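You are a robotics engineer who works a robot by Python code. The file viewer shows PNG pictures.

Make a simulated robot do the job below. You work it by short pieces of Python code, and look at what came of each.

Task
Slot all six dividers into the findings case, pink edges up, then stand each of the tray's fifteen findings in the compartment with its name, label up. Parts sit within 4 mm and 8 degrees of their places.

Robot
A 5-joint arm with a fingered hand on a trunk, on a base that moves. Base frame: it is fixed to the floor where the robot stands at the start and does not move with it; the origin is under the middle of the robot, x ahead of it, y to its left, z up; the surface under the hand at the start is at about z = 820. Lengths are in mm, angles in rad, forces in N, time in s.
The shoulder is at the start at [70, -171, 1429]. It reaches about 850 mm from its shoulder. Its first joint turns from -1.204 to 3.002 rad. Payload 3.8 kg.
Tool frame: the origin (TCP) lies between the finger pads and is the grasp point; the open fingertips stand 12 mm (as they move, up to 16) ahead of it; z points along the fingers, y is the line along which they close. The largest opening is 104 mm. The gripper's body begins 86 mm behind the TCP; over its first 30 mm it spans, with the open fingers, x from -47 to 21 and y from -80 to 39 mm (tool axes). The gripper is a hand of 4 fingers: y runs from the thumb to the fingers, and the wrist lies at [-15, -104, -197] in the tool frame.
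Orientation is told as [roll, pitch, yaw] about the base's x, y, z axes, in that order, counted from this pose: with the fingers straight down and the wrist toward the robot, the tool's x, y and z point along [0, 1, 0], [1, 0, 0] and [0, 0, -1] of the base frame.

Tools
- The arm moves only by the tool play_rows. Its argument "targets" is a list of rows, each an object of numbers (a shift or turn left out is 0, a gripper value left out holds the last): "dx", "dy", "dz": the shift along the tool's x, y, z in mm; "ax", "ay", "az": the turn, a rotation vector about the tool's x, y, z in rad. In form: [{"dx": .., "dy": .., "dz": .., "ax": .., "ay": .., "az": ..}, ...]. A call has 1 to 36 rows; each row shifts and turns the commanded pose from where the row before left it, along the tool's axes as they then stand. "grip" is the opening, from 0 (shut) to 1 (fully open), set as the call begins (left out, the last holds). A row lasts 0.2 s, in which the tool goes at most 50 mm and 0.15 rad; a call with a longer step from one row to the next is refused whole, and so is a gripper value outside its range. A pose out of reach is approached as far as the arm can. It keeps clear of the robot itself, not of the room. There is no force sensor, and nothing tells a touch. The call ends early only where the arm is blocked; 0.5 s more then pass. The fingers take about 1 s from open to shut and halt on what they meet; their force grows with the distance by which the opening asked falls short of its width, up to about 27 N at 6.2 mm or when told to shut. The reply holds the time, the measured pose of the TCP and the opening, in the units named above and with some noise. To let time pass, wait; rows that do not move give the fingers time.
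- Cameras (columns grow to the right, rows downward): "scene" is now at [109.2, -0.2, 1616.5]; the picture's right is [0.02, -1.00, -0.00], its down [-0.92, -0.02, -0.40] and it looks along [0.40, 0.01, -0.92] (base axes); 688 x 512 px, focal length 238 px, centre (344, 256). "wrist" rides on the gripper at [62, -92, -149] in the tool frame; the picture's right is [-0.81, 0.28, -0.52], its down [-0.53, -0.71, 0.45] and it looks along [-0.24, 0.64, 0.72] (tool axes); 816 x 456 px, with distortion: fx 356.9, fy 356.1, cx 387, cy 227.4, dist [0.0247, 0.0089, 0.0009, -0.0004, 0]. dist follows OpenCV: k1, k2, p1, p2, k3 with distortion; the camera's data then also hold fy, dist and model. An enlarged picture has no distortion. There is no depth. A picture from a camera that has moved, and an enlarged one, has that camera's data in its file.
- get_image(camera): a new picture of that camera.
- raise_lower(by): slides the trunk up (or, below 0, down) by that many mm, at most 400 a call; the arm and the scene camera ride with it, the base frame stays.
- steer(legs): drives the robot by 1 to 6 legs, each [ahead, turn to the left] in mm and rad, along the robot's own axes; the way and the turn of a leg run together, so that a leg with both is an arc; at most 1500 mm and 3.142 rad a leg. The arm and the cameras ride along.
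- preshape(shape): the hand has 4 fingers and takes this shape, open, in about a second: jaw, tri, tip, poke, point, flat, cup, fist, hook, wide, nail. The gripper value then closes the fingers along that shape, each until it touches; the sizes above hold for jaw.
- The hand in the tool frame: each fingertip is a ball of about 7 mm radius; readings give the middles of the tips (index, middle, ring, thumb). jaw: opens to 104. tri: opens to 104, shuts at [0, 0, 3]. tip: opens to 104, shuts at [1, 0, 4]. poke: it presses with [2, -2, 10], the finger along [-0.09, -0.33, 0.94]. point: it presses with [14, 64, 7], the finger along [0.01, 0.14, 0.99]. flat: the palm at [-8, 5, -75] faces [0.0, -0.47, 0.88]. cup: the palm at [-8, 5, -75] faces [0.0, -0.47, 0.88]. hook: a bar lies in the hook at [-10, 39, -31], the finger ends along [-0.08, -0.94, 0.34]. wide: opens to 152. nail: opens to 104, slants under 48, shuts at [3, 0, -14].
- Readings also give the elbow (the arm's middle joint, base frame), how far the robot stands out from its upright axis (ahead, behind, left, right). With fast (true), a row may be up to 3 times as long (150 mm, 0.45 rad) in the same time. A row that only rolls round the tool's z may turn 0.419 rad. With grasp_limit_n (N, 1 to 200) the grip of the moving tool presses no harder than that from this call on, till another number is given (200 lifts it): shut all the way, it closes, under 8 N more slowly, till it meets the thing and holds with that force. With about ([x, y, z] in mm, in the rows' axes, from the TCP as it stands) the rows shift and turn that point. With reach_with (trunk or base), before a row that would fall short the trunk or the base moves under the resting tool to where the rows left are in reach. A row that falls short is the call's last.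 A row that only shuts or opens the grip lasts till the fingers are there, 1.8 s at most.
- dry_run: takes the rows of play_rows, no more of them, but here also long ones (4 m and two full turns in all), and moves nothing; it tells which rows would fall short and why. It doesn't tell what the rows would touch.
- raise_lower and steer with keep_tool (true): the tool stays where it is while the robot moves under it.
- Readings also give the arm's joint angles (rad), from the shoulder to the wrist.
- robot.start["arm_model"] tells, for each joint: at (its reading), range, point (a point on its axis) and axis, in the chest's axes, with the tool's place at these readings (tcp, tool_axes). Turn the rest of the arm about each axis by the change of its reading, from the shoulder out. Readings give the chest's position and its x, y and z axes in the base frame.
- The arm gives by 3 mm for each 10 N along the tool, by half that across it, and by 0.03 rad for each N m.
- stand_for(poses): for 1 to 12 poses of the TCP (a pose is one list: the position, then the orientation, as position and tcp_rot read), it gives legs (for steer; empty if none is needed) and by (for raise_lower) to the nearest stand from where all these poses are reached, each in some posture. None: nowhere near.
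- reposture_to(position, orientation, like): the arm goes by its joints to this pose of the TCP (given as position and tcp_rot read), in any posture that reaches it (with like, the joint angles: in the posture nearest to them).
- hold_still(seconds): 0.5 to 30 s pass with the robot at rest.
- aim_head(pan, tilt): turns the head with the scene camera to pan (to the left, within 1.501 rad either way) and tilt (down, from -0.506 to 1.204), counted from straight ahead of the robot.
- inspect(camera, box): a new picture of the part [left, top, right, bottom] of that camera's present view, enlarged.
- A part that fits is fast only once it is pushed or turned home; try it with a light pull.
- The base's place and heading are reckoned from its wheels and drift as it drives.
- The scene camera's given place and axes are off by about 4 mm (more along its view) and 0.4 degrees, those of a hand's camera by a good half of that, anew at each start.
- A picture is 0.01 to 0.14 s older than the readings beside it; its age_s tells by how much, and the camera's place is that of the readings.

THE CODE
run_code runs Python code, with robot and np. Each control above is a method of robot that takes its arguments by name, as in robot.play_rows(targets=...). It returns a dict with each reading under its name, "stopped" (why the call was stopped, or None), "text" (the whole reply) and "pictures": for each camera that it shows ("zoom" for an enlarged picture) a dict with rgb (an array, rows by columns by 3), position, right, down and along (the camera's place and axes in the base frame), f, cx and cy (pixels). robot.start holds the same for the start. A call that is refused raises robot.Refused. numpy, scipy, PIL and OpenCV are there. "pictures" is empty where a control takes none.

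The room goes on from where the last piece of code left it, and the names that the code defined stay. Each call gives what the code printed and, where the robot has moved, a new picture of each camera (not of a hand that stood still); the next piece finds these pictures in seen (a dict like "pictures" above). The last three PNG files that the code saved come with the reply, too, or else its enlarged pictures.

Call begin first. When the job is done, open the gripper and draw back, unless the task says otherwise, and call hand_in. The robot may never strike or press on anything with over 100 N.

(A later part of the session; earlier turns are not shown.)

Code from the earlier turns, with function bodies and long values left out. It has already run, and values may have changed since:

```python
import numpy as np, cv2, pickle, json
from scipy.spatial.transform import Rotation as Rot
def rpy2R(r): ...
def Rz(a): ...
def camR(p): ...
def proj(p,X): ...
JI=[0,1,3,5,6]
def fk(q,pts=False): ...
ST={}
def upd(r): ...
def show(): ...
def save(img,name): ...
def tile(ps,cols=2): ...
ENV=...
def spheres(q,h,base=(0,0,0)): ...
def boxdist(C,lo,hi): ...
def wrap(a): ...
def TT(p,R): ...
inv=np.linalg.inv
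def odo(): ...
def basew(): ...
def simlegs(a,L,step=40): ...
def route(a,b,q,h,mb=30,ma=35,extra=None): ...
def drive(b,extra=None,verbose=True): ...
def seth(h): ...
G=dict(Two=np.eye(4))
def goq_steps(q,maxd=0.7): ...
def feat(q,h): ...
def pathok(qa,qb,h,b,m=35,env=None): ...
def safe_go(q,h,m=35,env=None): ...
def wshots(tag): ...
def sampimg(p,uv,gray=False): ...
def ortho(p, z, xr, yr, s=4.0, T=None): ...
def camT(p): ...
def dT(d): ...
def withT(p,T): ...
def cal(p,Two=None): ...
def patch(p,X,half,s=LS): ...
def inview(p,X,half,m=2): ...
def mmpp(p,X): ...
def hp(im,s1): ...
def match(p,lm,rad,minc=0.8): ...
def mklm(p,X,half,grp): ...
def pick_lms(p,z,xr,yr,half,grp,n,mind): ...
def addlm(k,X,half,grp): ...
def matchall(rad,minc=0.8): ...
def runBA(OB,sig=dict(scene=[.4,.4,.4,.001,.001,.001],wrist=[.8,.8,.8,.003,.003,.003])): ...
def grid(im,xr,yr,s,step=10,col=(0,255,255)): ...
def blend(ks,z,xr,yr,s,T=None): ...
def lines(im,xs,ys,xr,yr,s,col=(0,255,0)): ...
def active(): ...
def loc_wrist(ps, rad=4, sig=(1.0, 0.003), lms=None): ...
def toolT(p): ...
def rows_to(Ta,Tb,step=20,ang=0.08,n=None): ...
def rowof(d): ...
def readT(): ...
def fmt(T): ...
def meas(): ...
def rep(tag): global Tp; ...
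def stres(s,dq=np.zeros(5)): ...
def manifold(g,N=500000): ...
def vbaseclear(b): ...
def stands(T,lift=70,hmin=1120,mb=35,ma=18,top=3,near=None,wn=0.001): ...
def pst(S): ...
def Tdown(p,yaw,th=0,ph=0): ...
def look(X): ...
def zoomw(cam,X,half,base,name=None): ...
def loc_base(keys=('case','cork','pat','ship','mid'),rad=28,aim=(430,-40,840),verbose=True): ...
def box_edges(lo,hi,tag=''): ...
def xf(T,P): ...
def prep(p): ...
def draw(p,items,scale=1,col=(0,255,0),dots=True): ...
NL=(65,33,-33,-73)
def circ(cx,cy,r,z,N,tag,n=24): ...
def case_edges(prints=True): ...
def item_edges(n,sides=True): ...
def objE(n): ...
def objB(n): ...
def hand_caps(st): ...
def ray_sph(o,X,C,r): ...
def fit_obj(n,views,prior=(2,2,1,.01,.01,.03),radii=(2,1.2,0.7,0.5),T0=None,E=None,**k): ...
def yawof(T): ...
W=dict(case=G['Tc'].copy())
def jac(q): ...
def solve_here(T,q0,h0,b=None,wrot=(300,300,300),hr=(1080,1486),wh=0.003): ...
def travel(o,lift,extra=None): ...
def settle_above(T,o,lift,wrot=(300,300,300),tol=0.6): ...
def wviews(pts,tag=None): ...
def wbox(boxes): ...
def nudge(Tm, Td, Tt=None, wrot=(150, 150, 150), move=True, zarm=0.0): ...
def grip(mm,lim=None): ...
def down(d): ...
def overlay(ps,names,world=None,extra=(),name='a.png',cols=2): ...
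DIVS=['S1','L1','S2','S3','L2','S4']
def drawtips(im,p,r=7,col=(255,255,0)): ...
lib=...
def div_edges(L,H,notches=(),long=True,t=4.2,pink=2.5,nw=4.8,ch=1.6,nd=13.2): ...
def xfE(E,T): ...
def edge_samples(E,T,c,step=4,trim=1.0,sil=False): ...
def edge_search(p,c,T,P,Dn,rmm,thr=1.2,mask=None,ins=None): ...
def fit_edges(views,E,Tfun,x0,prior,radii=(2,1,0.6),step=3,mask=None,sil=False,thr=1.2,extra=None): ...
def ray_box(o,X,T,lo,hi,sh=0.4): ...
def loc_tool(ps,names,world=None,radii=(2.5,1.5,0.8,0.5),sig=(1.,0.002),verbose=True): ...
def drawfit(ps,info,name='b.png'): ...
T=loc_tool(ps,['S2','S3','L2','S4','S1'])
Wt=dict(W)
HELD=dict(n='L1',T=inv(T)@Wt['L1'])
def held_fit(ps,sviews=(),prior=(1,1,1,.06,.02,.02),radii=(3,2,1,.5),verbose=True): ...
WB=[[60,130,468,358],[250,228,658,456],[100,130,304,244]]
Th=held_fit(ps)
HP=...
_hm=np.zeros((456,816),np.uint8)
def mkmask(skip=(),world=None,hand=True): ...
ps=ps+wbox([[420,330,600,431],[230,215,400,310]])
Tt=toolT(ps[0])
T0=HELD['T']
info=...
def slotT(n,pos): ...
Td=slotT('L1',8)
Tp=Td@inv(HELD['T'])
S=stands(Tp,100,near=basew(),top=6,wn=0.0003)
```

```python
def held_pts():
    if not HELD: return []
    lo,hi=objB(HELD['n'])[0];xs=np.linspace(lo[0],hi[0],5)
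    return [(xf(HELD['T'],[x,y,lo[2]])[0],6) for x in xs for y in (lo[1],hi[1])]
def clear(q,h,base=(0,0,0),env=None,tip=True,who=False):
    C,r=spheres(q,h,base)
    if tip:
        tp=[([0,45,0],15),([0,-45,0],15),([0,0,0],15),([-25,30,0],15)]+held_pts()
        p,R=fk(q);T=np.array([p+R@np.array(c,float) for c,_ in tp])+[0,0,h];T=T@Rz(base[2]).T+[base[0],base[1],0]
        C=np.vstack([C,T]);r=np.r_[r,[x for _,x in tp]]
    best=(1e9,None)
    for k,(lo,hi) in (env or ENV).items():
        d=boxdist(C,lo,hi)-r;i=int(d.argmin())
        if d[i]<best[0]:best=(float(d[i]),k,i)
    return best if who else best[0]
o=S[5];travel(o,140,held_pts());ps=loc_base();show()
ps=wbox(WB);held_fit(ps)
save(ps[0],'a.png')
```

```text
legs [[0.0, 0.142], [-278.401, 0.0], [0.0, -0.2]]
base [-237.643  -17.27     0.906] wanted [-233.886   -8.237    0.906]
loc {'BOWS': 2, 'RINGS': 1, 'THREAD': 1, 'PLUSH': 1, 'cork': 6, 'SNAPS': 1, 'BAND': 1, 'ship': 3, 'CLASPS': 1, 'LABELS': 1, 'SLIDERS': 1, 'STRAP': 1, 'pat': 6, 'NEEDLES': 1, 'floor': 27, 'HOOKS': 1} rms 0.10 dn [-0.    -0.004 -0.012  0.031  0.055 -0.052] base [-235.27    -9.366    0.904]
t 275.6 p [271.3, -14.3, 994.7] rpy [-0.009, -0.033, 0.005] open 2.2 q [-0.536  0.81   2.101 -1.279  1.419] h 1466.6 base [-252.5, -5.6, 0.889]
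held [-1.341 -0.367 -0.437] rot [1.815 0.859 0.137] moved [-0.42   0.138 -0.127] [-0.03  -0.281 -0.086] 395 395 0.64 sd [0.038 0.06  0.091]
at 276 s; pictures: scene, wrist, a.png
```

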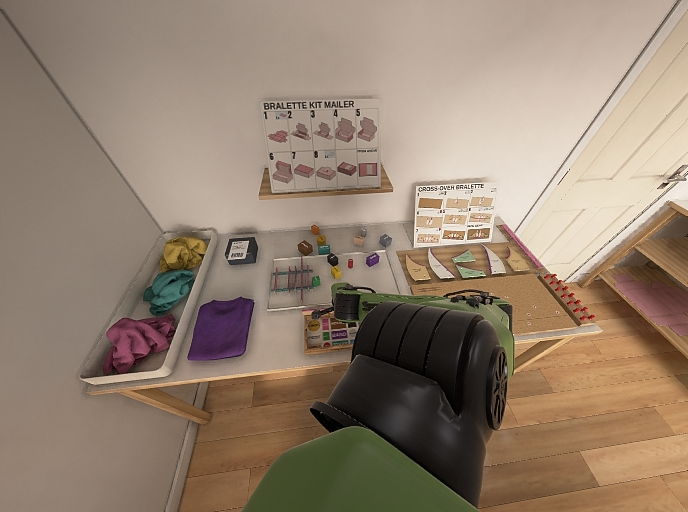

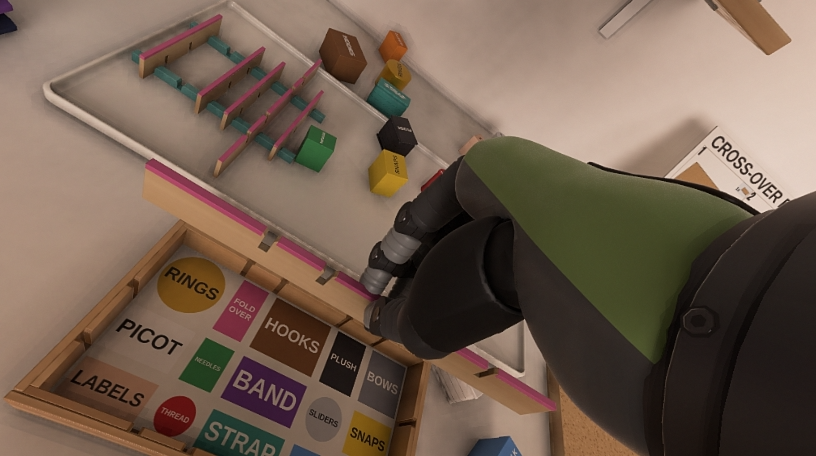

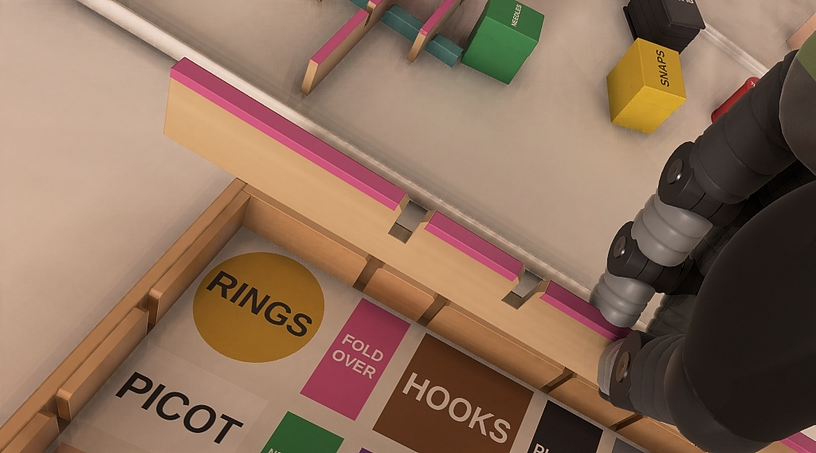

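```python
WB2=[[40,130,448,358],[250,228,658,456],[40,228,448,456],[100,140,270,235]]
def div_state(Td,names=('case',),boxes=None,verbose=True):
    ps=wbox(boxes or WB2);T=loc_tool(ps,names,verbose=verbose);Th=held_fit(ps,verbose=verbose)
    a=122 if HELD['n'][0]=='L' else 65;D=inv(Td)@Th
    e=xf(D,[[a,0,-26],[-a,0,-26],[0,0,0]])-[[a,0,-26],[-a,0,-26],[0,0,0]]
    print('ERR +end',e[0],'-end',e[1],'top',e[2],'rot',np.degrees(Rot.from_matrix(D[:3,:3]).as_rotvec()))
    return ps,T,Th,e
BOT=TT([0,0,-26],np.eye(3))
Tp=Td@inv(HELD['T'])
q,h=settle_above(Tp,o,40)
ps,T,Th,e=div_state(Td)
overlay(ps,['case'],extra=[(objE('L1'),Th,(0,255,255))])
```

```text
ik q [-0.515  0.795  2.095 -1.289  1.39 ] h 1326.7 ep [-0.  0. -0.] er [-0.  0.  0.] clear (199.35823870944967, 'cork', 6)
tool [285.69  -6.77 894.06  -0.97  -1.85   0.83] dn [-1.463 -1.816 -0.119 -0.761  0.699 -1.204] 1112 1132 0.7
held [-0.683 -0.506 -0.623] rot [ 1.072 -0.021  0.144] moved [0.66  0.146 0.171] [-0.744  0.88  -0.016] 460 460 0.62 sd [0.034 0.058 0.09 ]
ERR +end [-0.304 -0.751 38.091] -end [-0.266  0.157 42.307] top [ 0.165 -0.006 40.193] rot [-0.644  0.991 -0.208]
at 278 s; pictures: scene, wrist, a.png
```

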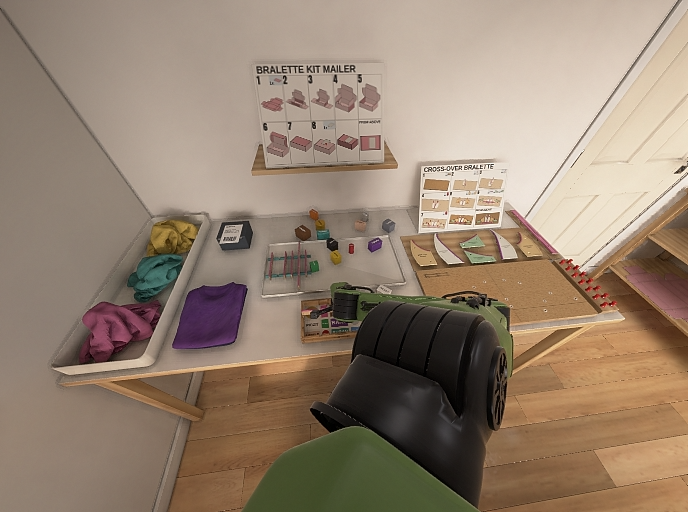

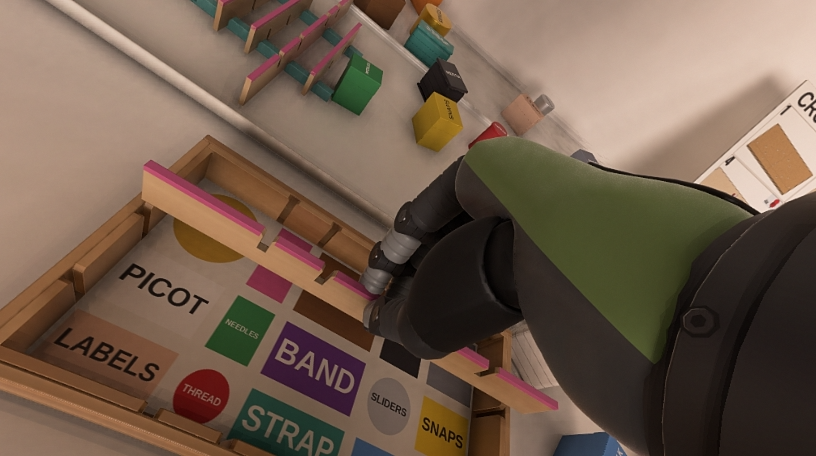

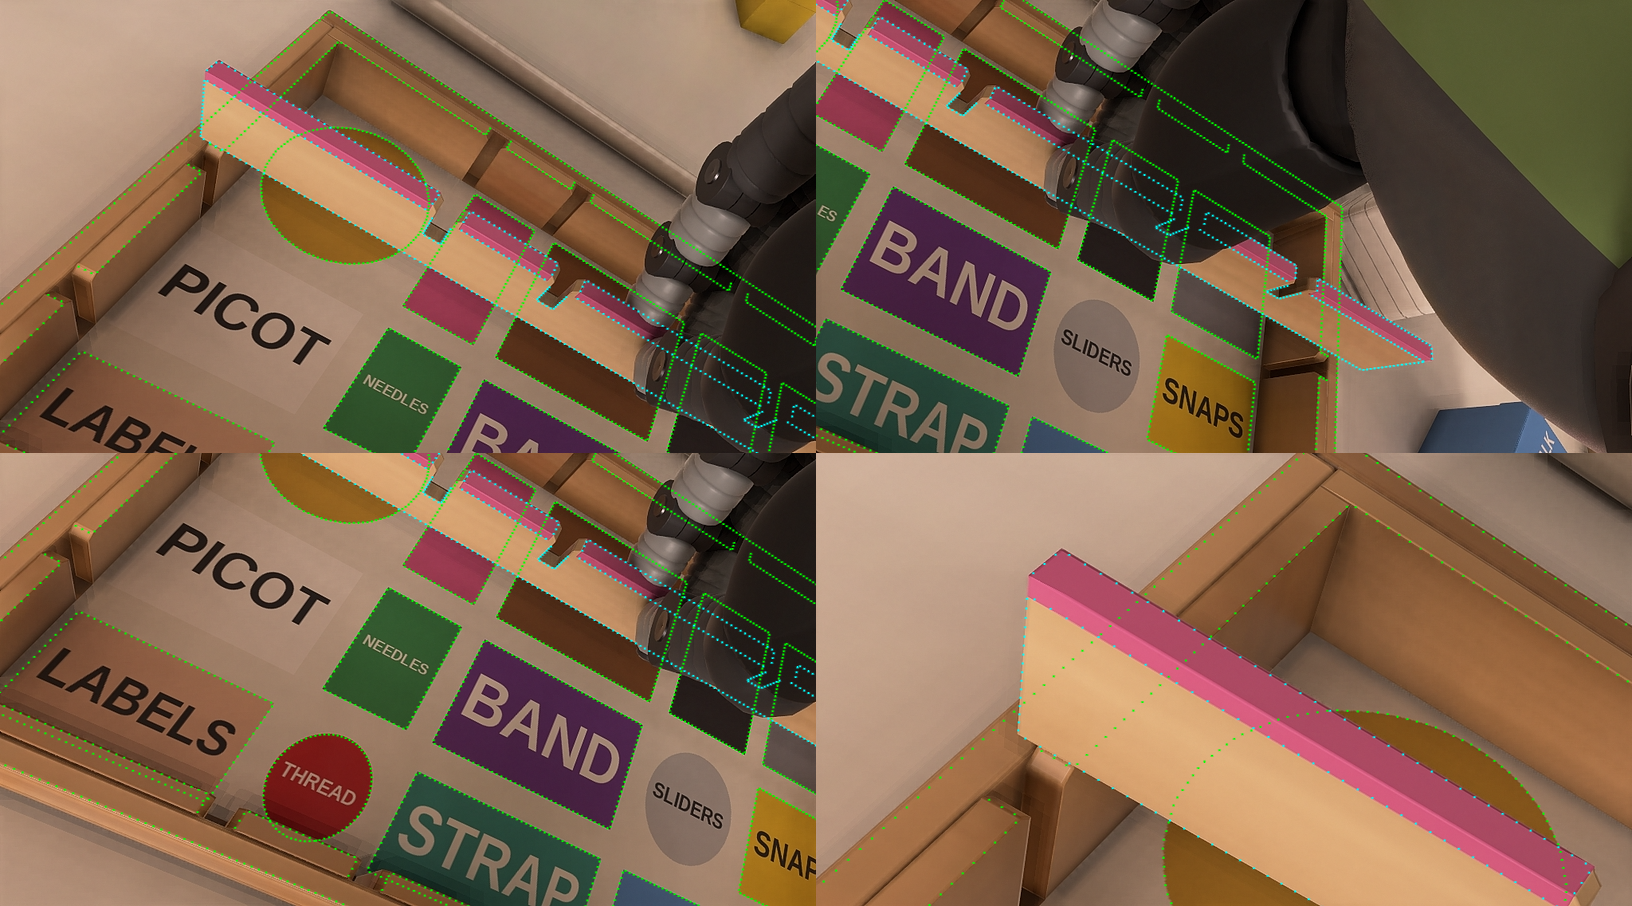

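```python
nudge(Th@BOT,Td@BOT,T,wrot=(60,150,300))
down(e[:2,2].mean()-32)
ps,T,Th,e=div_state(Td)
pe=wbox([[90,150,230,228],[470,370,610,448]])
for p in pe:p['dn']=ps[0]['dn']
save(tile(pe,1),'a.png')
```

```text
nudge ep [ -0.203   0.28  -40.199] ew [ 0.644 -0.991  0.208] dq [-0.004 -0.014 -0.032  0.049 -0.   ] arm dz -10.3 left [ 0.13  -0.009  0.002]
tool [286.11  -6.78 885.54  -0.04  -1.2    1.12] dn [-0.449 -2.003  1.195 -0.618  1.083  1.607] 1115 1123 0.69
held [-0.363 -0.343 -0.523] rot [ 1.233 -0.649  2.011] moved [ 0.32  -0.164 -0.097] [ 0.161  0.61  -1.872] 457 457 0.63 sd [0.036 0.058 0.092]
ERR +end [ 0.088 -4.258 30.142] -end [ 0.221  3.27  32.992] top [ 0.456 -0.577 31.565] rot [ 0.171  0.667 -1.769]
at 280 s; pictures: scene, wrist, a.png
```

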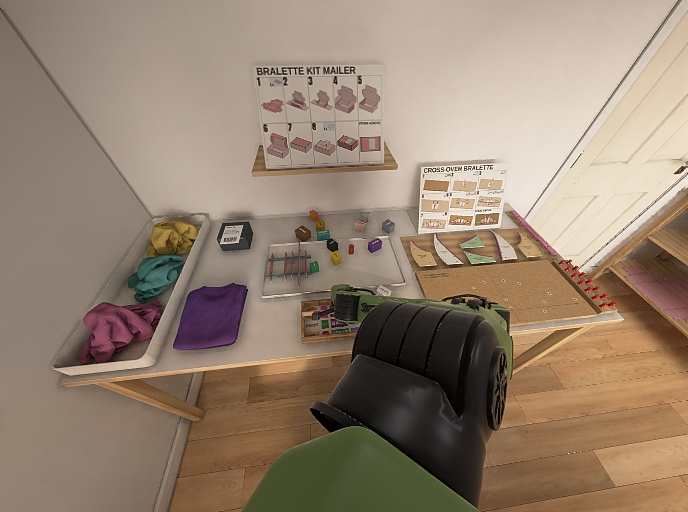

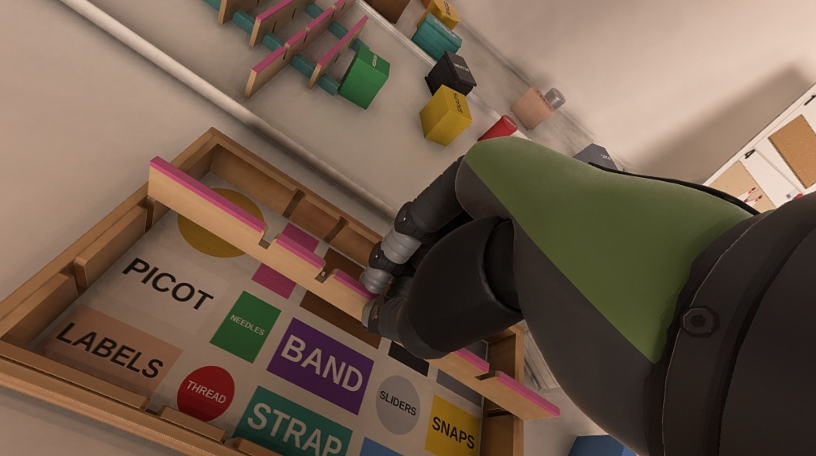

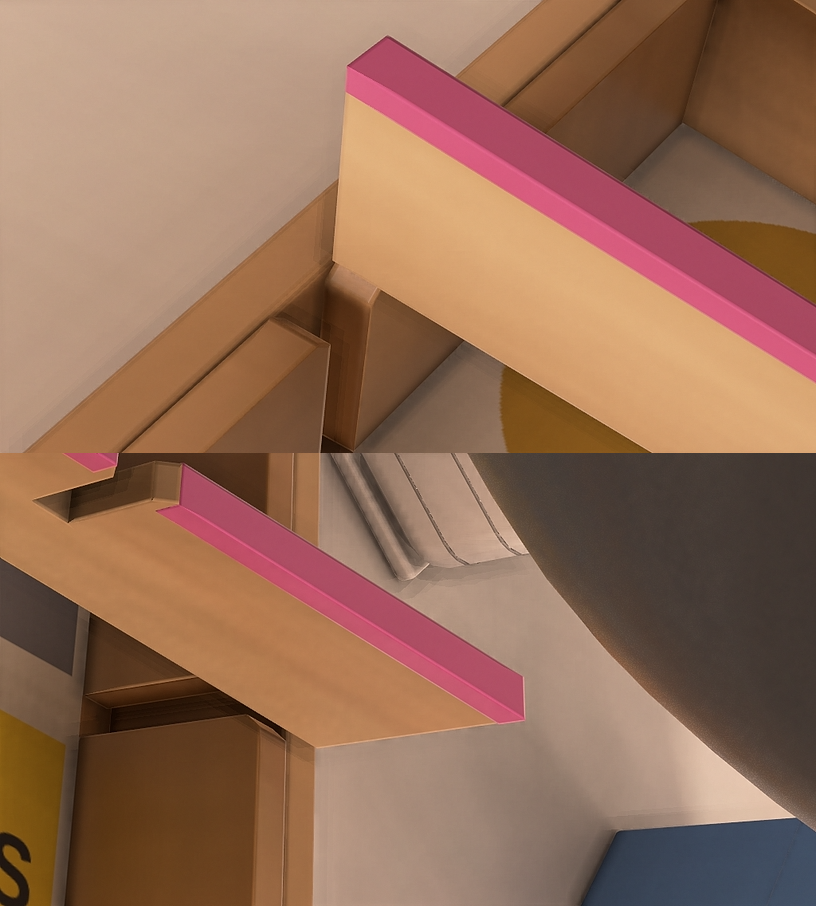

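```python
def hq(tag):
    ps=wbox(WB2[:2]);held_fit(ps,verbose=False);H=HELD['T']
    print(tag,H[:3,3],np.degrees(Rot.from_matrix(H[:3,:3]@np.round(H[:3,:3]).T).as_rotvec()),ST['opening'],np.array(ST['fingertips'])[[0,1,3]].tolist())
down(-12);hq('up')
for i in range(3): upd(robot.hold_still(seconds=1));hq('hold')
for i in range(2): upd(robot.play_rows(targets=[{}]));hq('zero row')
for d in (3,-3): down(d);hq('trunk')
for d in (1,-1): upd(robot.play_rows(targets=[dict(dx=d)]));hq('row')
save(np.zeros((8,8,3),np.uint8),'a.png')
```

```text
up [-0.345 -0.322 -0.536] [ 1.317 -0.834  2.343] 1.8 [[7.1, 7.0, 4.5], [-7.5, 6.2, 2.2], [0.9, -6.9, 1.8]]
hold [-0.346 -0.323 -0.536] [ 1.307 -0.834  2.343] 1.8 [[7.1, 7.0, 4.5], [-7.5, 6.2, 2.2], [0.9, -6.9, 1.8]]
hold [-0.345 -0.318 -0.532] [ 1.317 -0.831  2.342] 1.8 [[7.1, 7.0, 4.5], [-7.5, 6.2, 2.2], [0.9, -6.9, 1.8]]
hold [-0.346 -0.324 -0.536] [ 1.308 -0.835  2.344] 1.8 [[7.1, 7.0, 4.5], [-7.5, 6.2, 2.2], [0.9, -6.9, 1.8]]
zero row [-0.346 -0.324 -0.536] [ 1.303 -0.83   2.36 ] 1.8 [[8.4, 7.1, 4.3], [-7.5, 6.2, 2.2], [0.9, -6.9, 1.8]]
zero row [-0.397 -0.25  -0.522] [ 1.468 -0.051  2.721] 2.3 [[9.1, 6.9, 2.7], [-8.3, 5.6, 2.7], [0.9, -6.9, 1.8]]
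trunk [-0.4   -0.248 -0.507] [ 1.453 -0.029  2.729] 2.3 [[9.1, 6.9, 2.7], [-8.3, 5.6, 2.7], [0.9, -6.9, 1.8]]
trunk [-0.402 -0.251 -0.536] [ 1.486 -0.024  2.735] 2.3 [[9.1, 6.9, 2.7], [-8.3, 5.6, 2.7], [0.9, -6.9, 1.8]]
row [-0.403 -0.239 -0.54 ] [ 1.53  -0.021  2.735] 2.3 [[9.1, 6.9, 2.7], [-8.3, 5.6, 2.7], [0.9, -6.9, 1.8]]
row [-0.401 -0.242 -0.535] [ 1.517 -0.023  2.737] 2.3 [[9.1, 6.9, 2.7], [-8.3, 5.6, 2.7], [0.9, -6.9, 1.8]]
at 287 s; pictures: scene, wrist, a.png
```

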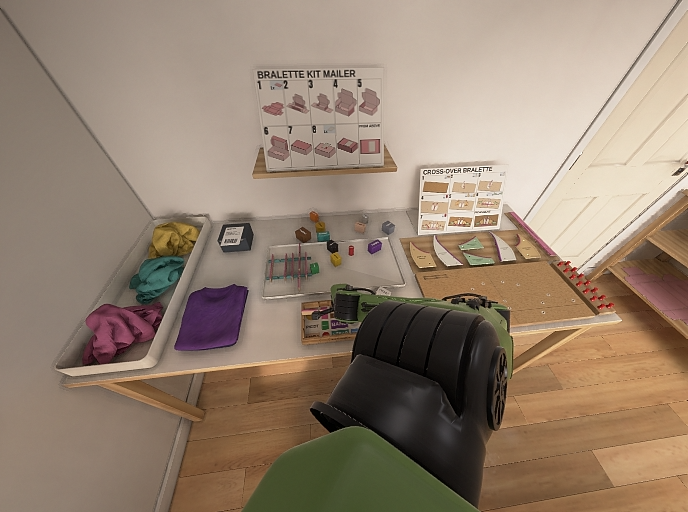

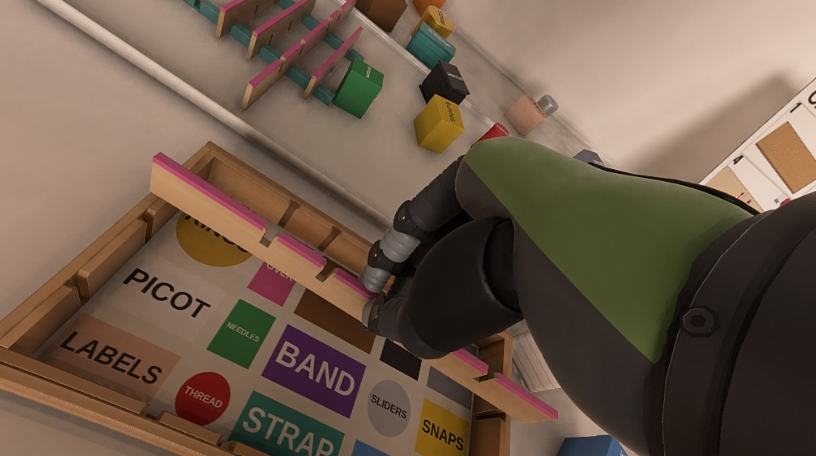

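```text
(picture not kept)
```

```python
def servo_div(Td,names=('case',),hover=31.0,tx=0.45,ty=0.8,nmax=7,boxes=None):
    for i in range(nmax):
        ps,T,Th,e=div_state(Td,names,boxes,verbose=False);low=e[:2,2].min();tilt=abs(e[0,2]-e[1,2]);roll=abs(e[2,1]-e[:2,1].mean())
        good=np.abs(e[:2,0]).max()<tx and np.abs(e[:2,1]).max()<ty and tilt<3 and roll<1.0
        if good and low<hover+2.0: return ps,T,Th,e
        if not good:
            if low<hover+1 and (np.abs(e[:2,:2]).max()>1.5 or tilt>3): down(low-hover-2);low=hover+2
            nudge(Th@BOT,Td@BOT,T,wrot=(60,100,300))
        if low>hover+1: down(low-hover)
    raise RuntimeError('servo did not converge')
ps,T,Th,e=servo_div(Td)
pe=wbox([[90,150,230,228],[470,370,610,448]]);save(tile(pe,1),'a.png')
```

```text
ERR +end [ 1.13  -6.125 42.727] -end [ 1.361  4.47  43.245] top [ 1.295 -0.965 42.986] rot [ 0.301  0.115 -2.489]
nudge ep [ -0.704  -1.258 -42.988] ew [-0.301 -0.115  2.489] dq [-0.025  0.02   0.001  0.045 -0.006] arm dz -0.7 left [ 0.015 -0.019  0.002]
ERR +end [ 0.186  0.248 30.794] -end [ 0.186 -0.383 30.639] top [ 0.17  -0.041 30.716] rot [-0.058 -0.036  0.148]
at 289 s; pictures: scene, wrist, a.png
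```

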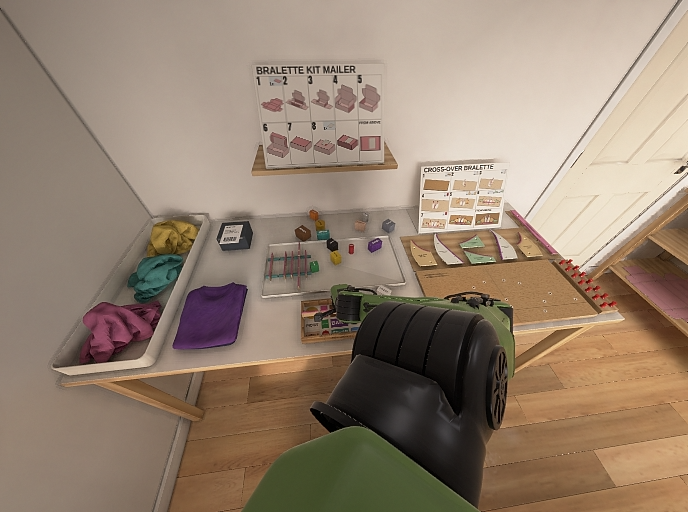

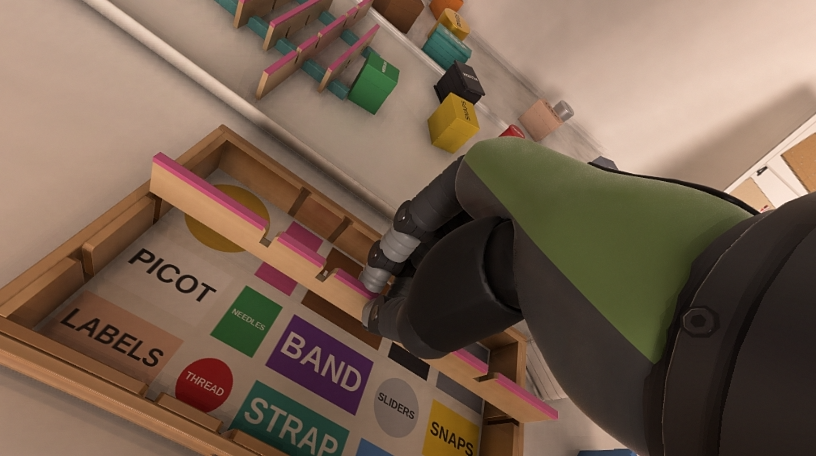

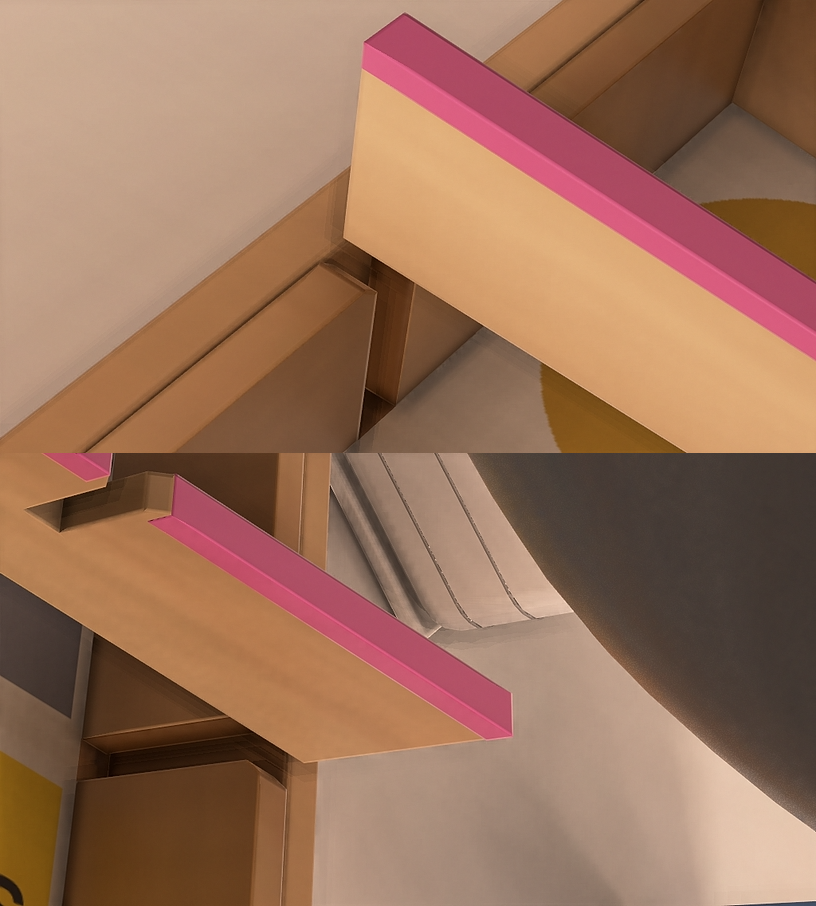

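```python
down(7);ps,T,Th,e=div_state(Td)
pe=wbox([[90,150,230,228],[470,370,610,448]]);save(tile(pe,1),'a.png')
```

```text
tool [285.4   -7.38 877.59  -0.04  -1.67   3.66] dn [-0.072 -0.844  1.167 -0.325  0.289 -0.141] 1095 1095 0.68
held [-0.406 -0.22  -0.442] rot [1.427 0.044 2.755] moved [ 0.004 -0.002  0.006] [ 0.017  0.015 -0.056] 453 453 0.65 sd [0.036 0.062 0.096]
ERR +end [-0.163  0.061 23.663] -end [-0.163 -0.103 23.419] top [-0.189  0.024 23.541] rot [-0.098 -0.057  0.038]
at 290 s; pictures: scene, wrist, a.png
```

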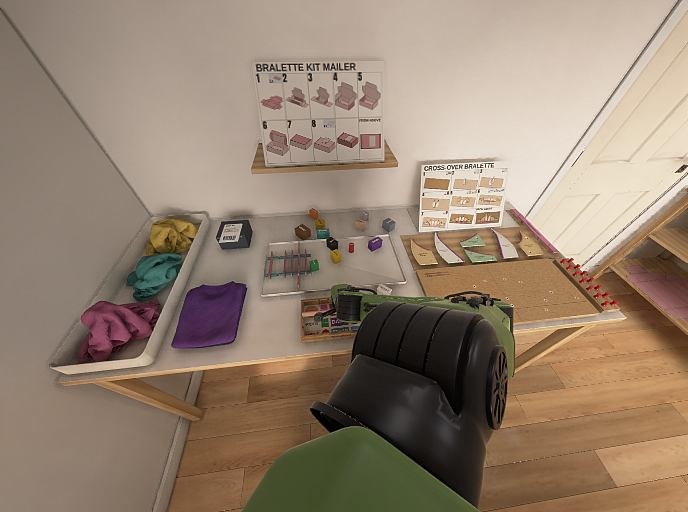

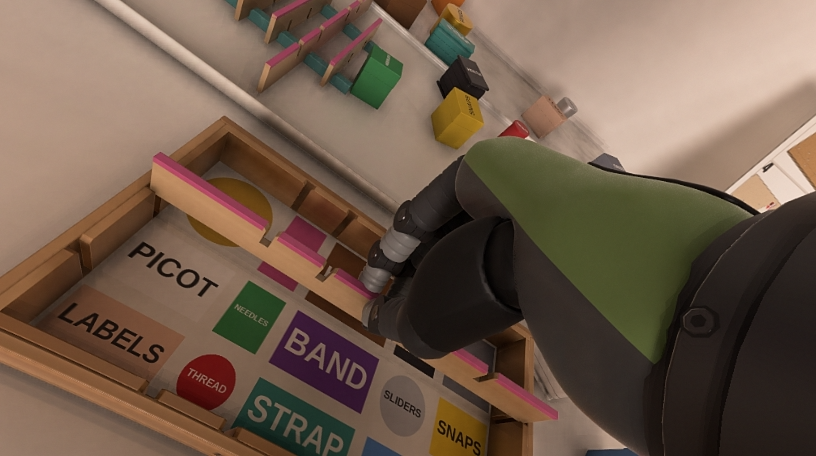

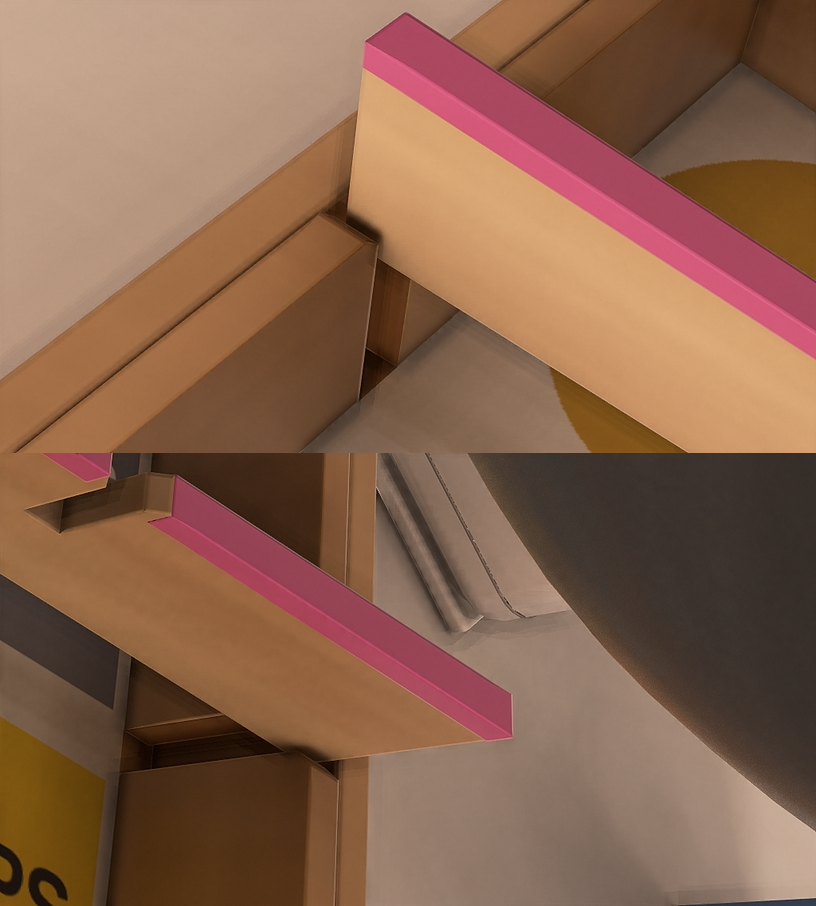

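```python
down(12);ps,T,Th,e=div_state(Td)
if np.abs(e[:2,2]-11.5).max()<1.5:
    down(e[:2,2].mean()-2);ps,T,Th,e=div_state(Td)
    if np.abs(e[:2,2]-2).max()<1.5:
        down(e[:2,2].mean()+0.7);ps,T,Th,e=div_state(Td)
overlay(ps,['case'],extra=[(objE('L1'),Th,(0,255,255))])
```

```text
tool [285.09  -7.76 866.    -0.12  -1.46   3.71] dn [-0.165 -1.553  1.628 -1.521 -0.274 -0.866] 935 940 0.67
held [-0.358 -0.225 -0.47 ] rot [ 1.172 -0.195  2.847] moved [0.048 0.009 0.028] [-0.261  0.232 -0.095] 426 427 0.67 sd [0.036 0.077 0.119]
ERR +end [-0.641  0.295 11.402] -end [-0.639  0.318 12.557] top [-0.517  0.376 11.979] rot [-0.154  0.271 -0.005]
tool [285.6   -7.78 855.69  -0.1   -1.56   3.69] dn [-0.491 -1.109  1.447 -0.447 -0.08   0.32 ] 895 895 0.67
held [-0.326 -0.225 -0.443] rot [ 1.552 -0.217  2.885] moved [ 0.031  0.001 -0.027] [ 0.379  0.032 -0.038] 438 438 0.68 sd [0.039 0.117 0.18 ]
ERR +end [-0.633 -0.189  1.05 ] -end [-0.63   0.081  2.222] top [-0.506 -0.111  1.636] rot [ 0.126  0.275 -0.064]
tool [285.28  -7.61 853.89  -0.    -1.64   3.67] dn [ 0.232  0.179 -0.259 -1.016  0.53  -0.559] 897 897 0.69
held [-0.376 -0.122 -0.3  ] rot [ 1.025 -0.068  2.956] moved [-0.044 -0.11  -0.14 ] [-0.523 -0.163 -0.07 ] 414 415 0.66 sd [0.051 0.224 0.35 ]
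ERR +end [-0.391 -0.439 -0.326] -end [-0.39   0.206 -0.277] top [-0.385  0.099 -0.302] rot [-0.475  0.012 -0.151]
at 292 s; pictures: scene, wrist, a.png
```

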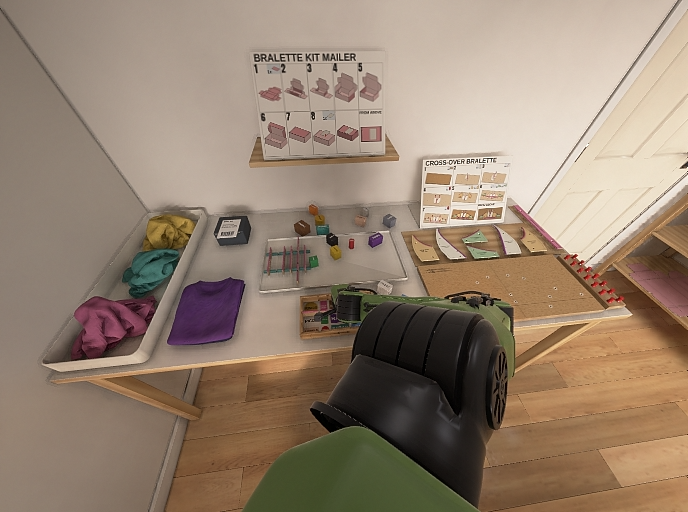

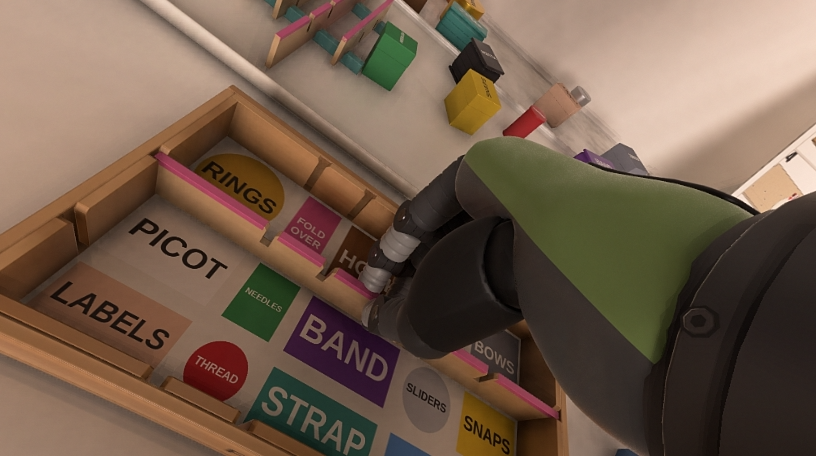

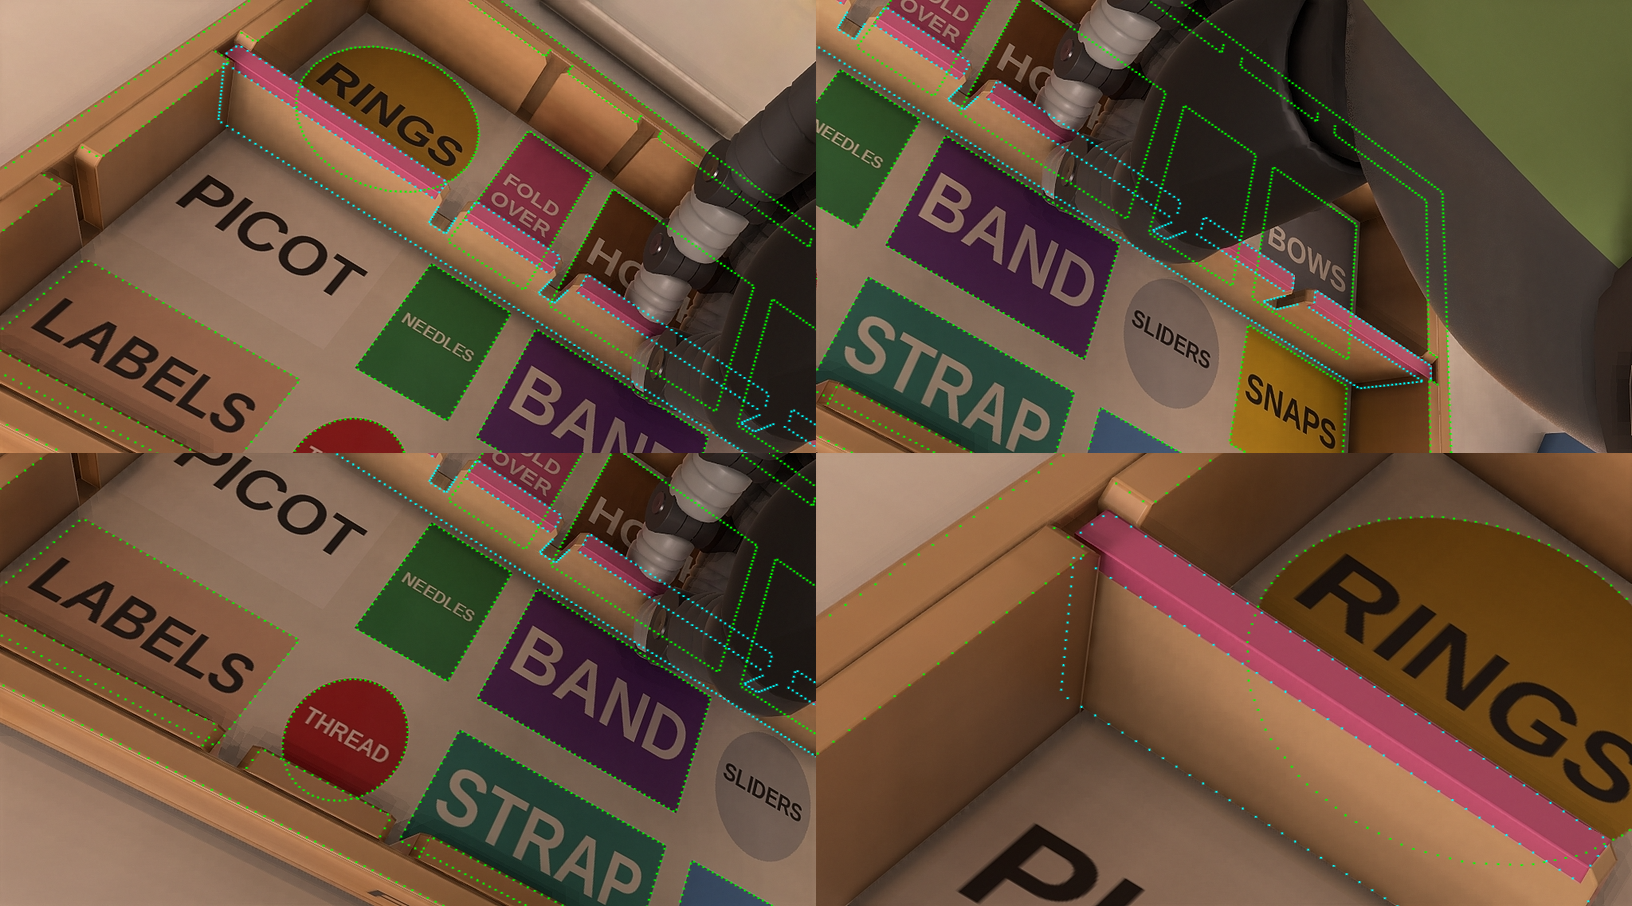

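```python
def release(w,up=45):
    n=HELD['n'];grip(w);HELD.clear();down(-up);return n
W['L1']=Th;release(12)
ps=wbox(WB2);T=loc_tool(ps,['case']);W['L1'],x,info=fit_obj('L1',ps,(1,1,1,.03,.01,.01),T0=Td);print('L1 vs slot',x[:3],np.degrees(x[3:]),info['n'])
down(-100)
def check_rack(names):
    sv=loc_base(keys=('case','cork','pat','ship','mid','rack'),rad=4)
    sv=[p for p in sv[1:]]
    for n in names:
        Tn,x,info=fit_obj(n,sv,(2,2,.3,.1,.003,.01),radii=(3,2,1,.5));W[n]=Tn
        print(n,Tn[:3,3],np.degrees(Rot.from_matrix(Tn[:3,:3]).as_euler('xyz')),info['n'],info['tot'])
    return sv
sv=check_rack(['S1','S2','S3','L2','S4'])
overlay(sv[-1:],['S1','S2','S3','L2','S4'],cols=1)
```

```text
tool [285.46  -7.29 898.08  -0.17  -1.74   3.64] dn [-0.39  -2.278  0.176 -0.678  2.925 -0.584] 1181 1190 0.7
L1 vs slot [-0.366  0.15  -0.252] [-0.399 -0.011 -0.019] 448
loc {'BOWS': 2, 'RINGS': 2, 'THREAD': 1, 'PLUSH': 2, 'cork': 7, 'SNAPS': 2, 'BAND': 1, 'ship': 5, 'CLASPS': 1, 'LABELS': 1, 'SLIDERS': 1, 'STRAP': 2, 'pat': 6, 'NEEDLES': 2, 'floor': 25, 'HOOKS': 2} rms 0.14 dn [ 0.001 -0.046 -0.149  0.279  0.075 -0.064] base [-235.065   -8.636    0.904]
S1 [533.576 246.463 854.556] [-0.217  0.019  0.875] 364 370
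S2 [534.184 190.226 854.821] [   0.116   -0.026 -179.122] 606 616
S3 [534.79  162.294 854.482] [-0.13  -0.004  0.853] 325 335
L2 [535.206 134.271 854.42 ] [-0.164 -0.039  0.851] 272 272
S4 [535.585 106.317 854.429] [   0.264    0.018 -179.139] 184 186
at 296 s; pictures: scene, wrist, a.png
```

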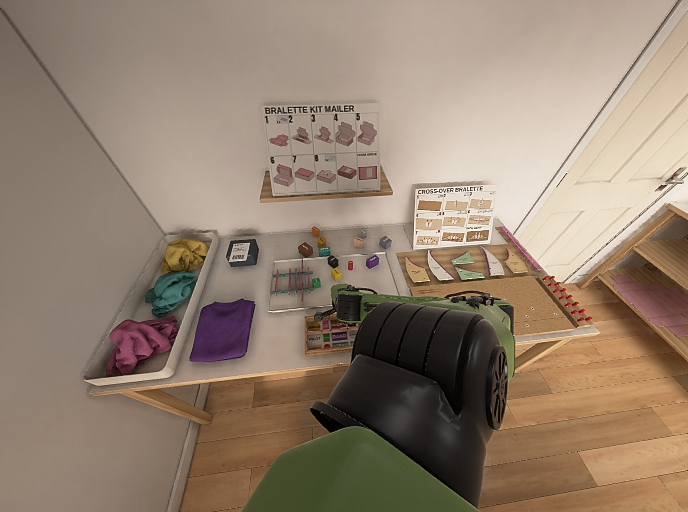

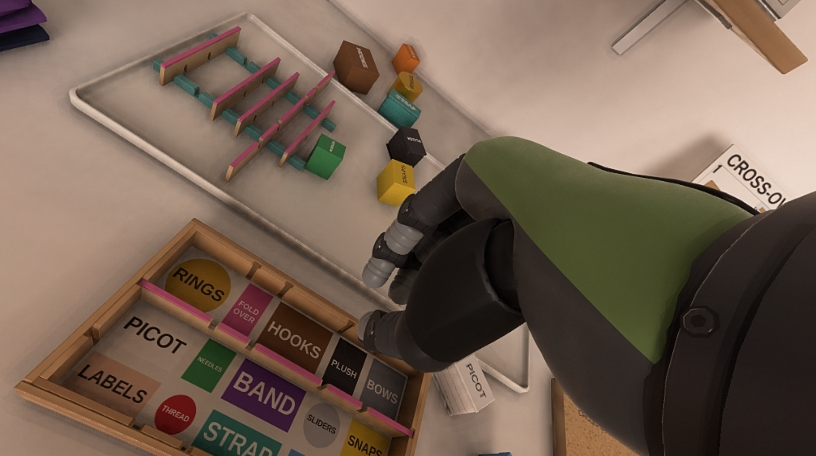

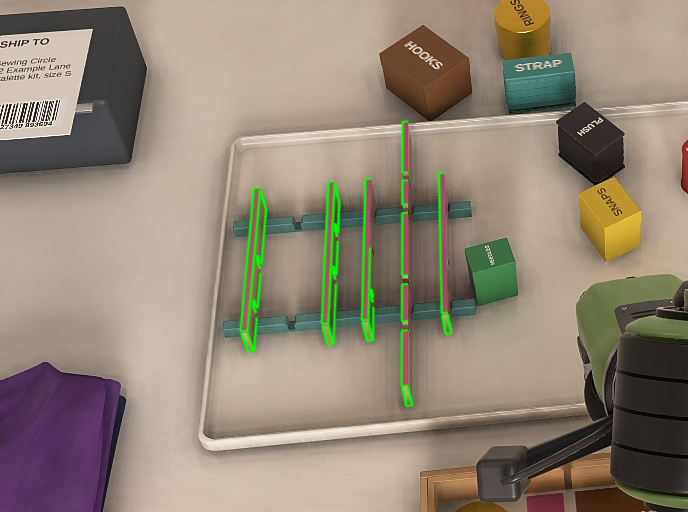

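```python
def go_pose(T,lift,pick=0,wn=0.0005,tl=120,filt=None,**k):
    S=stands(T,60,near=basew(),top=8,wn=wn,**k)
    if filt: S=[s for s in S if filt(s)]
    pst(S[:max(3,pick+1)]);o=S[pick];travel(o,tl,held_pts());loc_base();G['o']=o
    return o
def div_grasp(n,yaw_side,xoff=0.0):
    Tn=W[n];y=yawof(Tn);a=wrap(y-np.pi/2)
    if np.cos(a-yaw_side)<0: a=wrap(a+np.pi)
    return Tdown(xf(Tn,[xoff,0,-0.3])[0],a)
def hover_pick(Tg,names,boxes,hov=14,tol=0.5):
    for i in range(5):
        ps=wbox(boxes);T=loc_tool(ps,names);D=inv(Tg)@T;er=np.degrees(Rot.from_matrix(D[:3,:3]).as_rotvec());dz=T[2,3]-Tg[2,3]
        ex=(T[:3,3]-Tg[:3,3])@Tg[:3,:3];ex=np.array([(T[:2,3]-Tg[:2,3])@(Tg[:2,k]/np.linalg.norm(Tg[:2,k])) for k in (0,1)])
        good=abs(ex[1])<tol and abs(ex[0])<2*tol and np.abs(er).max()<0.9
        if good and dz<hov+2: return ps,T
        if not good: nudge(T,Tg)
        if dz>hov+1: down(dz-hov)
    print('hover not converged');return ps,T
Tg=div_grasp('L2',-np.pi/2);print(fmt(Tg))
o=go_pose(Tg,35)
grip(3);grip(8.5)
q,h=settle_above(Tg,o,35)
RB=[[60,130,468,358],[100,228,508,456]]
ps,T=hover_pick(Tg,['S1','S2','S3','L2','S4','NEEDLES'],RB);print(fmt(Tg),ST['opening'],ST['fingertips'])
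overlay(ps,['S2','S3','L2','S4'])
```

```text
[535.21 134.27 854.12   0.     0.   -89.15]
  b [-212.  184.] 60 q [ 0.66  0.78  0.35 -1.46  1.97] h 1336 score 2.68 arm 126 base 267 self 172 room 4.0 dh 22 dq 0.08
  b [-196.   57.] 67 q [ 0.7   0.76  0.39 -1.61  2.08] h 1321 score 2.67 arm 126 base 240 self 174 room 4.1 dh 26 dq 0.09
  b [-206.  330.] 50 q [ 0.63  0.8   0.32 -1.31  1.82] h 1346 score 2.63 arm 126 base 160 self 170 room 4.0 dh 20 dq 0.07
legs [[0.0, 0.537], [193.861, 0.0], [0.0, -0.401]]
base [-209.938  184.445    1.043] wanted [-211.997  183.676    1.04 ]
loc {'BOWS': 2, 'RINGS': 1, 'THREAD': 1, 'cork': 20, 'BAND': 1, 'ship': 3, 'PICOT': 1, 'CLASPS': 1, 'LABELS': 1, 'STRAP': 1, 'pat': 7, 'CHALK': 2, 'PLUSH': 1} rms 0.09 dn [-0.001  0.004  0.009  0.071  0.136 -0.13 ] base [-211.335  180.744    1.045]
ik q [ 0.661  0.779  0.345 -1.459  1.97 ] h 1337.7 ep [ 0. -0. -0.] er [-0. -0.  0.] clear (97.95166204561151, 'cloth', 19)
tool [535.27 133.26 888.94   0.    -0.25 -88.9 ] dn [-0.227 -0.192 -0.001  1.377  2.356  1.022] 966 987 0.73
nudge ep [ -0.061   1.014 -34.823] ew [ 0.249 -0.001  0.254] dq [ 0.007 -0.001 -0.01   0.004  0.002] arm dz -0.1 left [ 0.005 -0.     0.   ]
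tool [534.64 134.16 868.31   0.23  -0.04 -89.3 ] dn [-2.015 -1.496  0.046  2.206  2.892  2.422] 826 836 0.7
[535.21 134.27 854.12   0.     0.   -89.15] 6.7 [[8.0, 11.0, 5.1], [-8.6, 11.4, 4.1], [-24.4, -7.2, -55.0], [-0.2, -12.0, 2.9]]
at 313 s; pictures: scene, wrist, a.png
```

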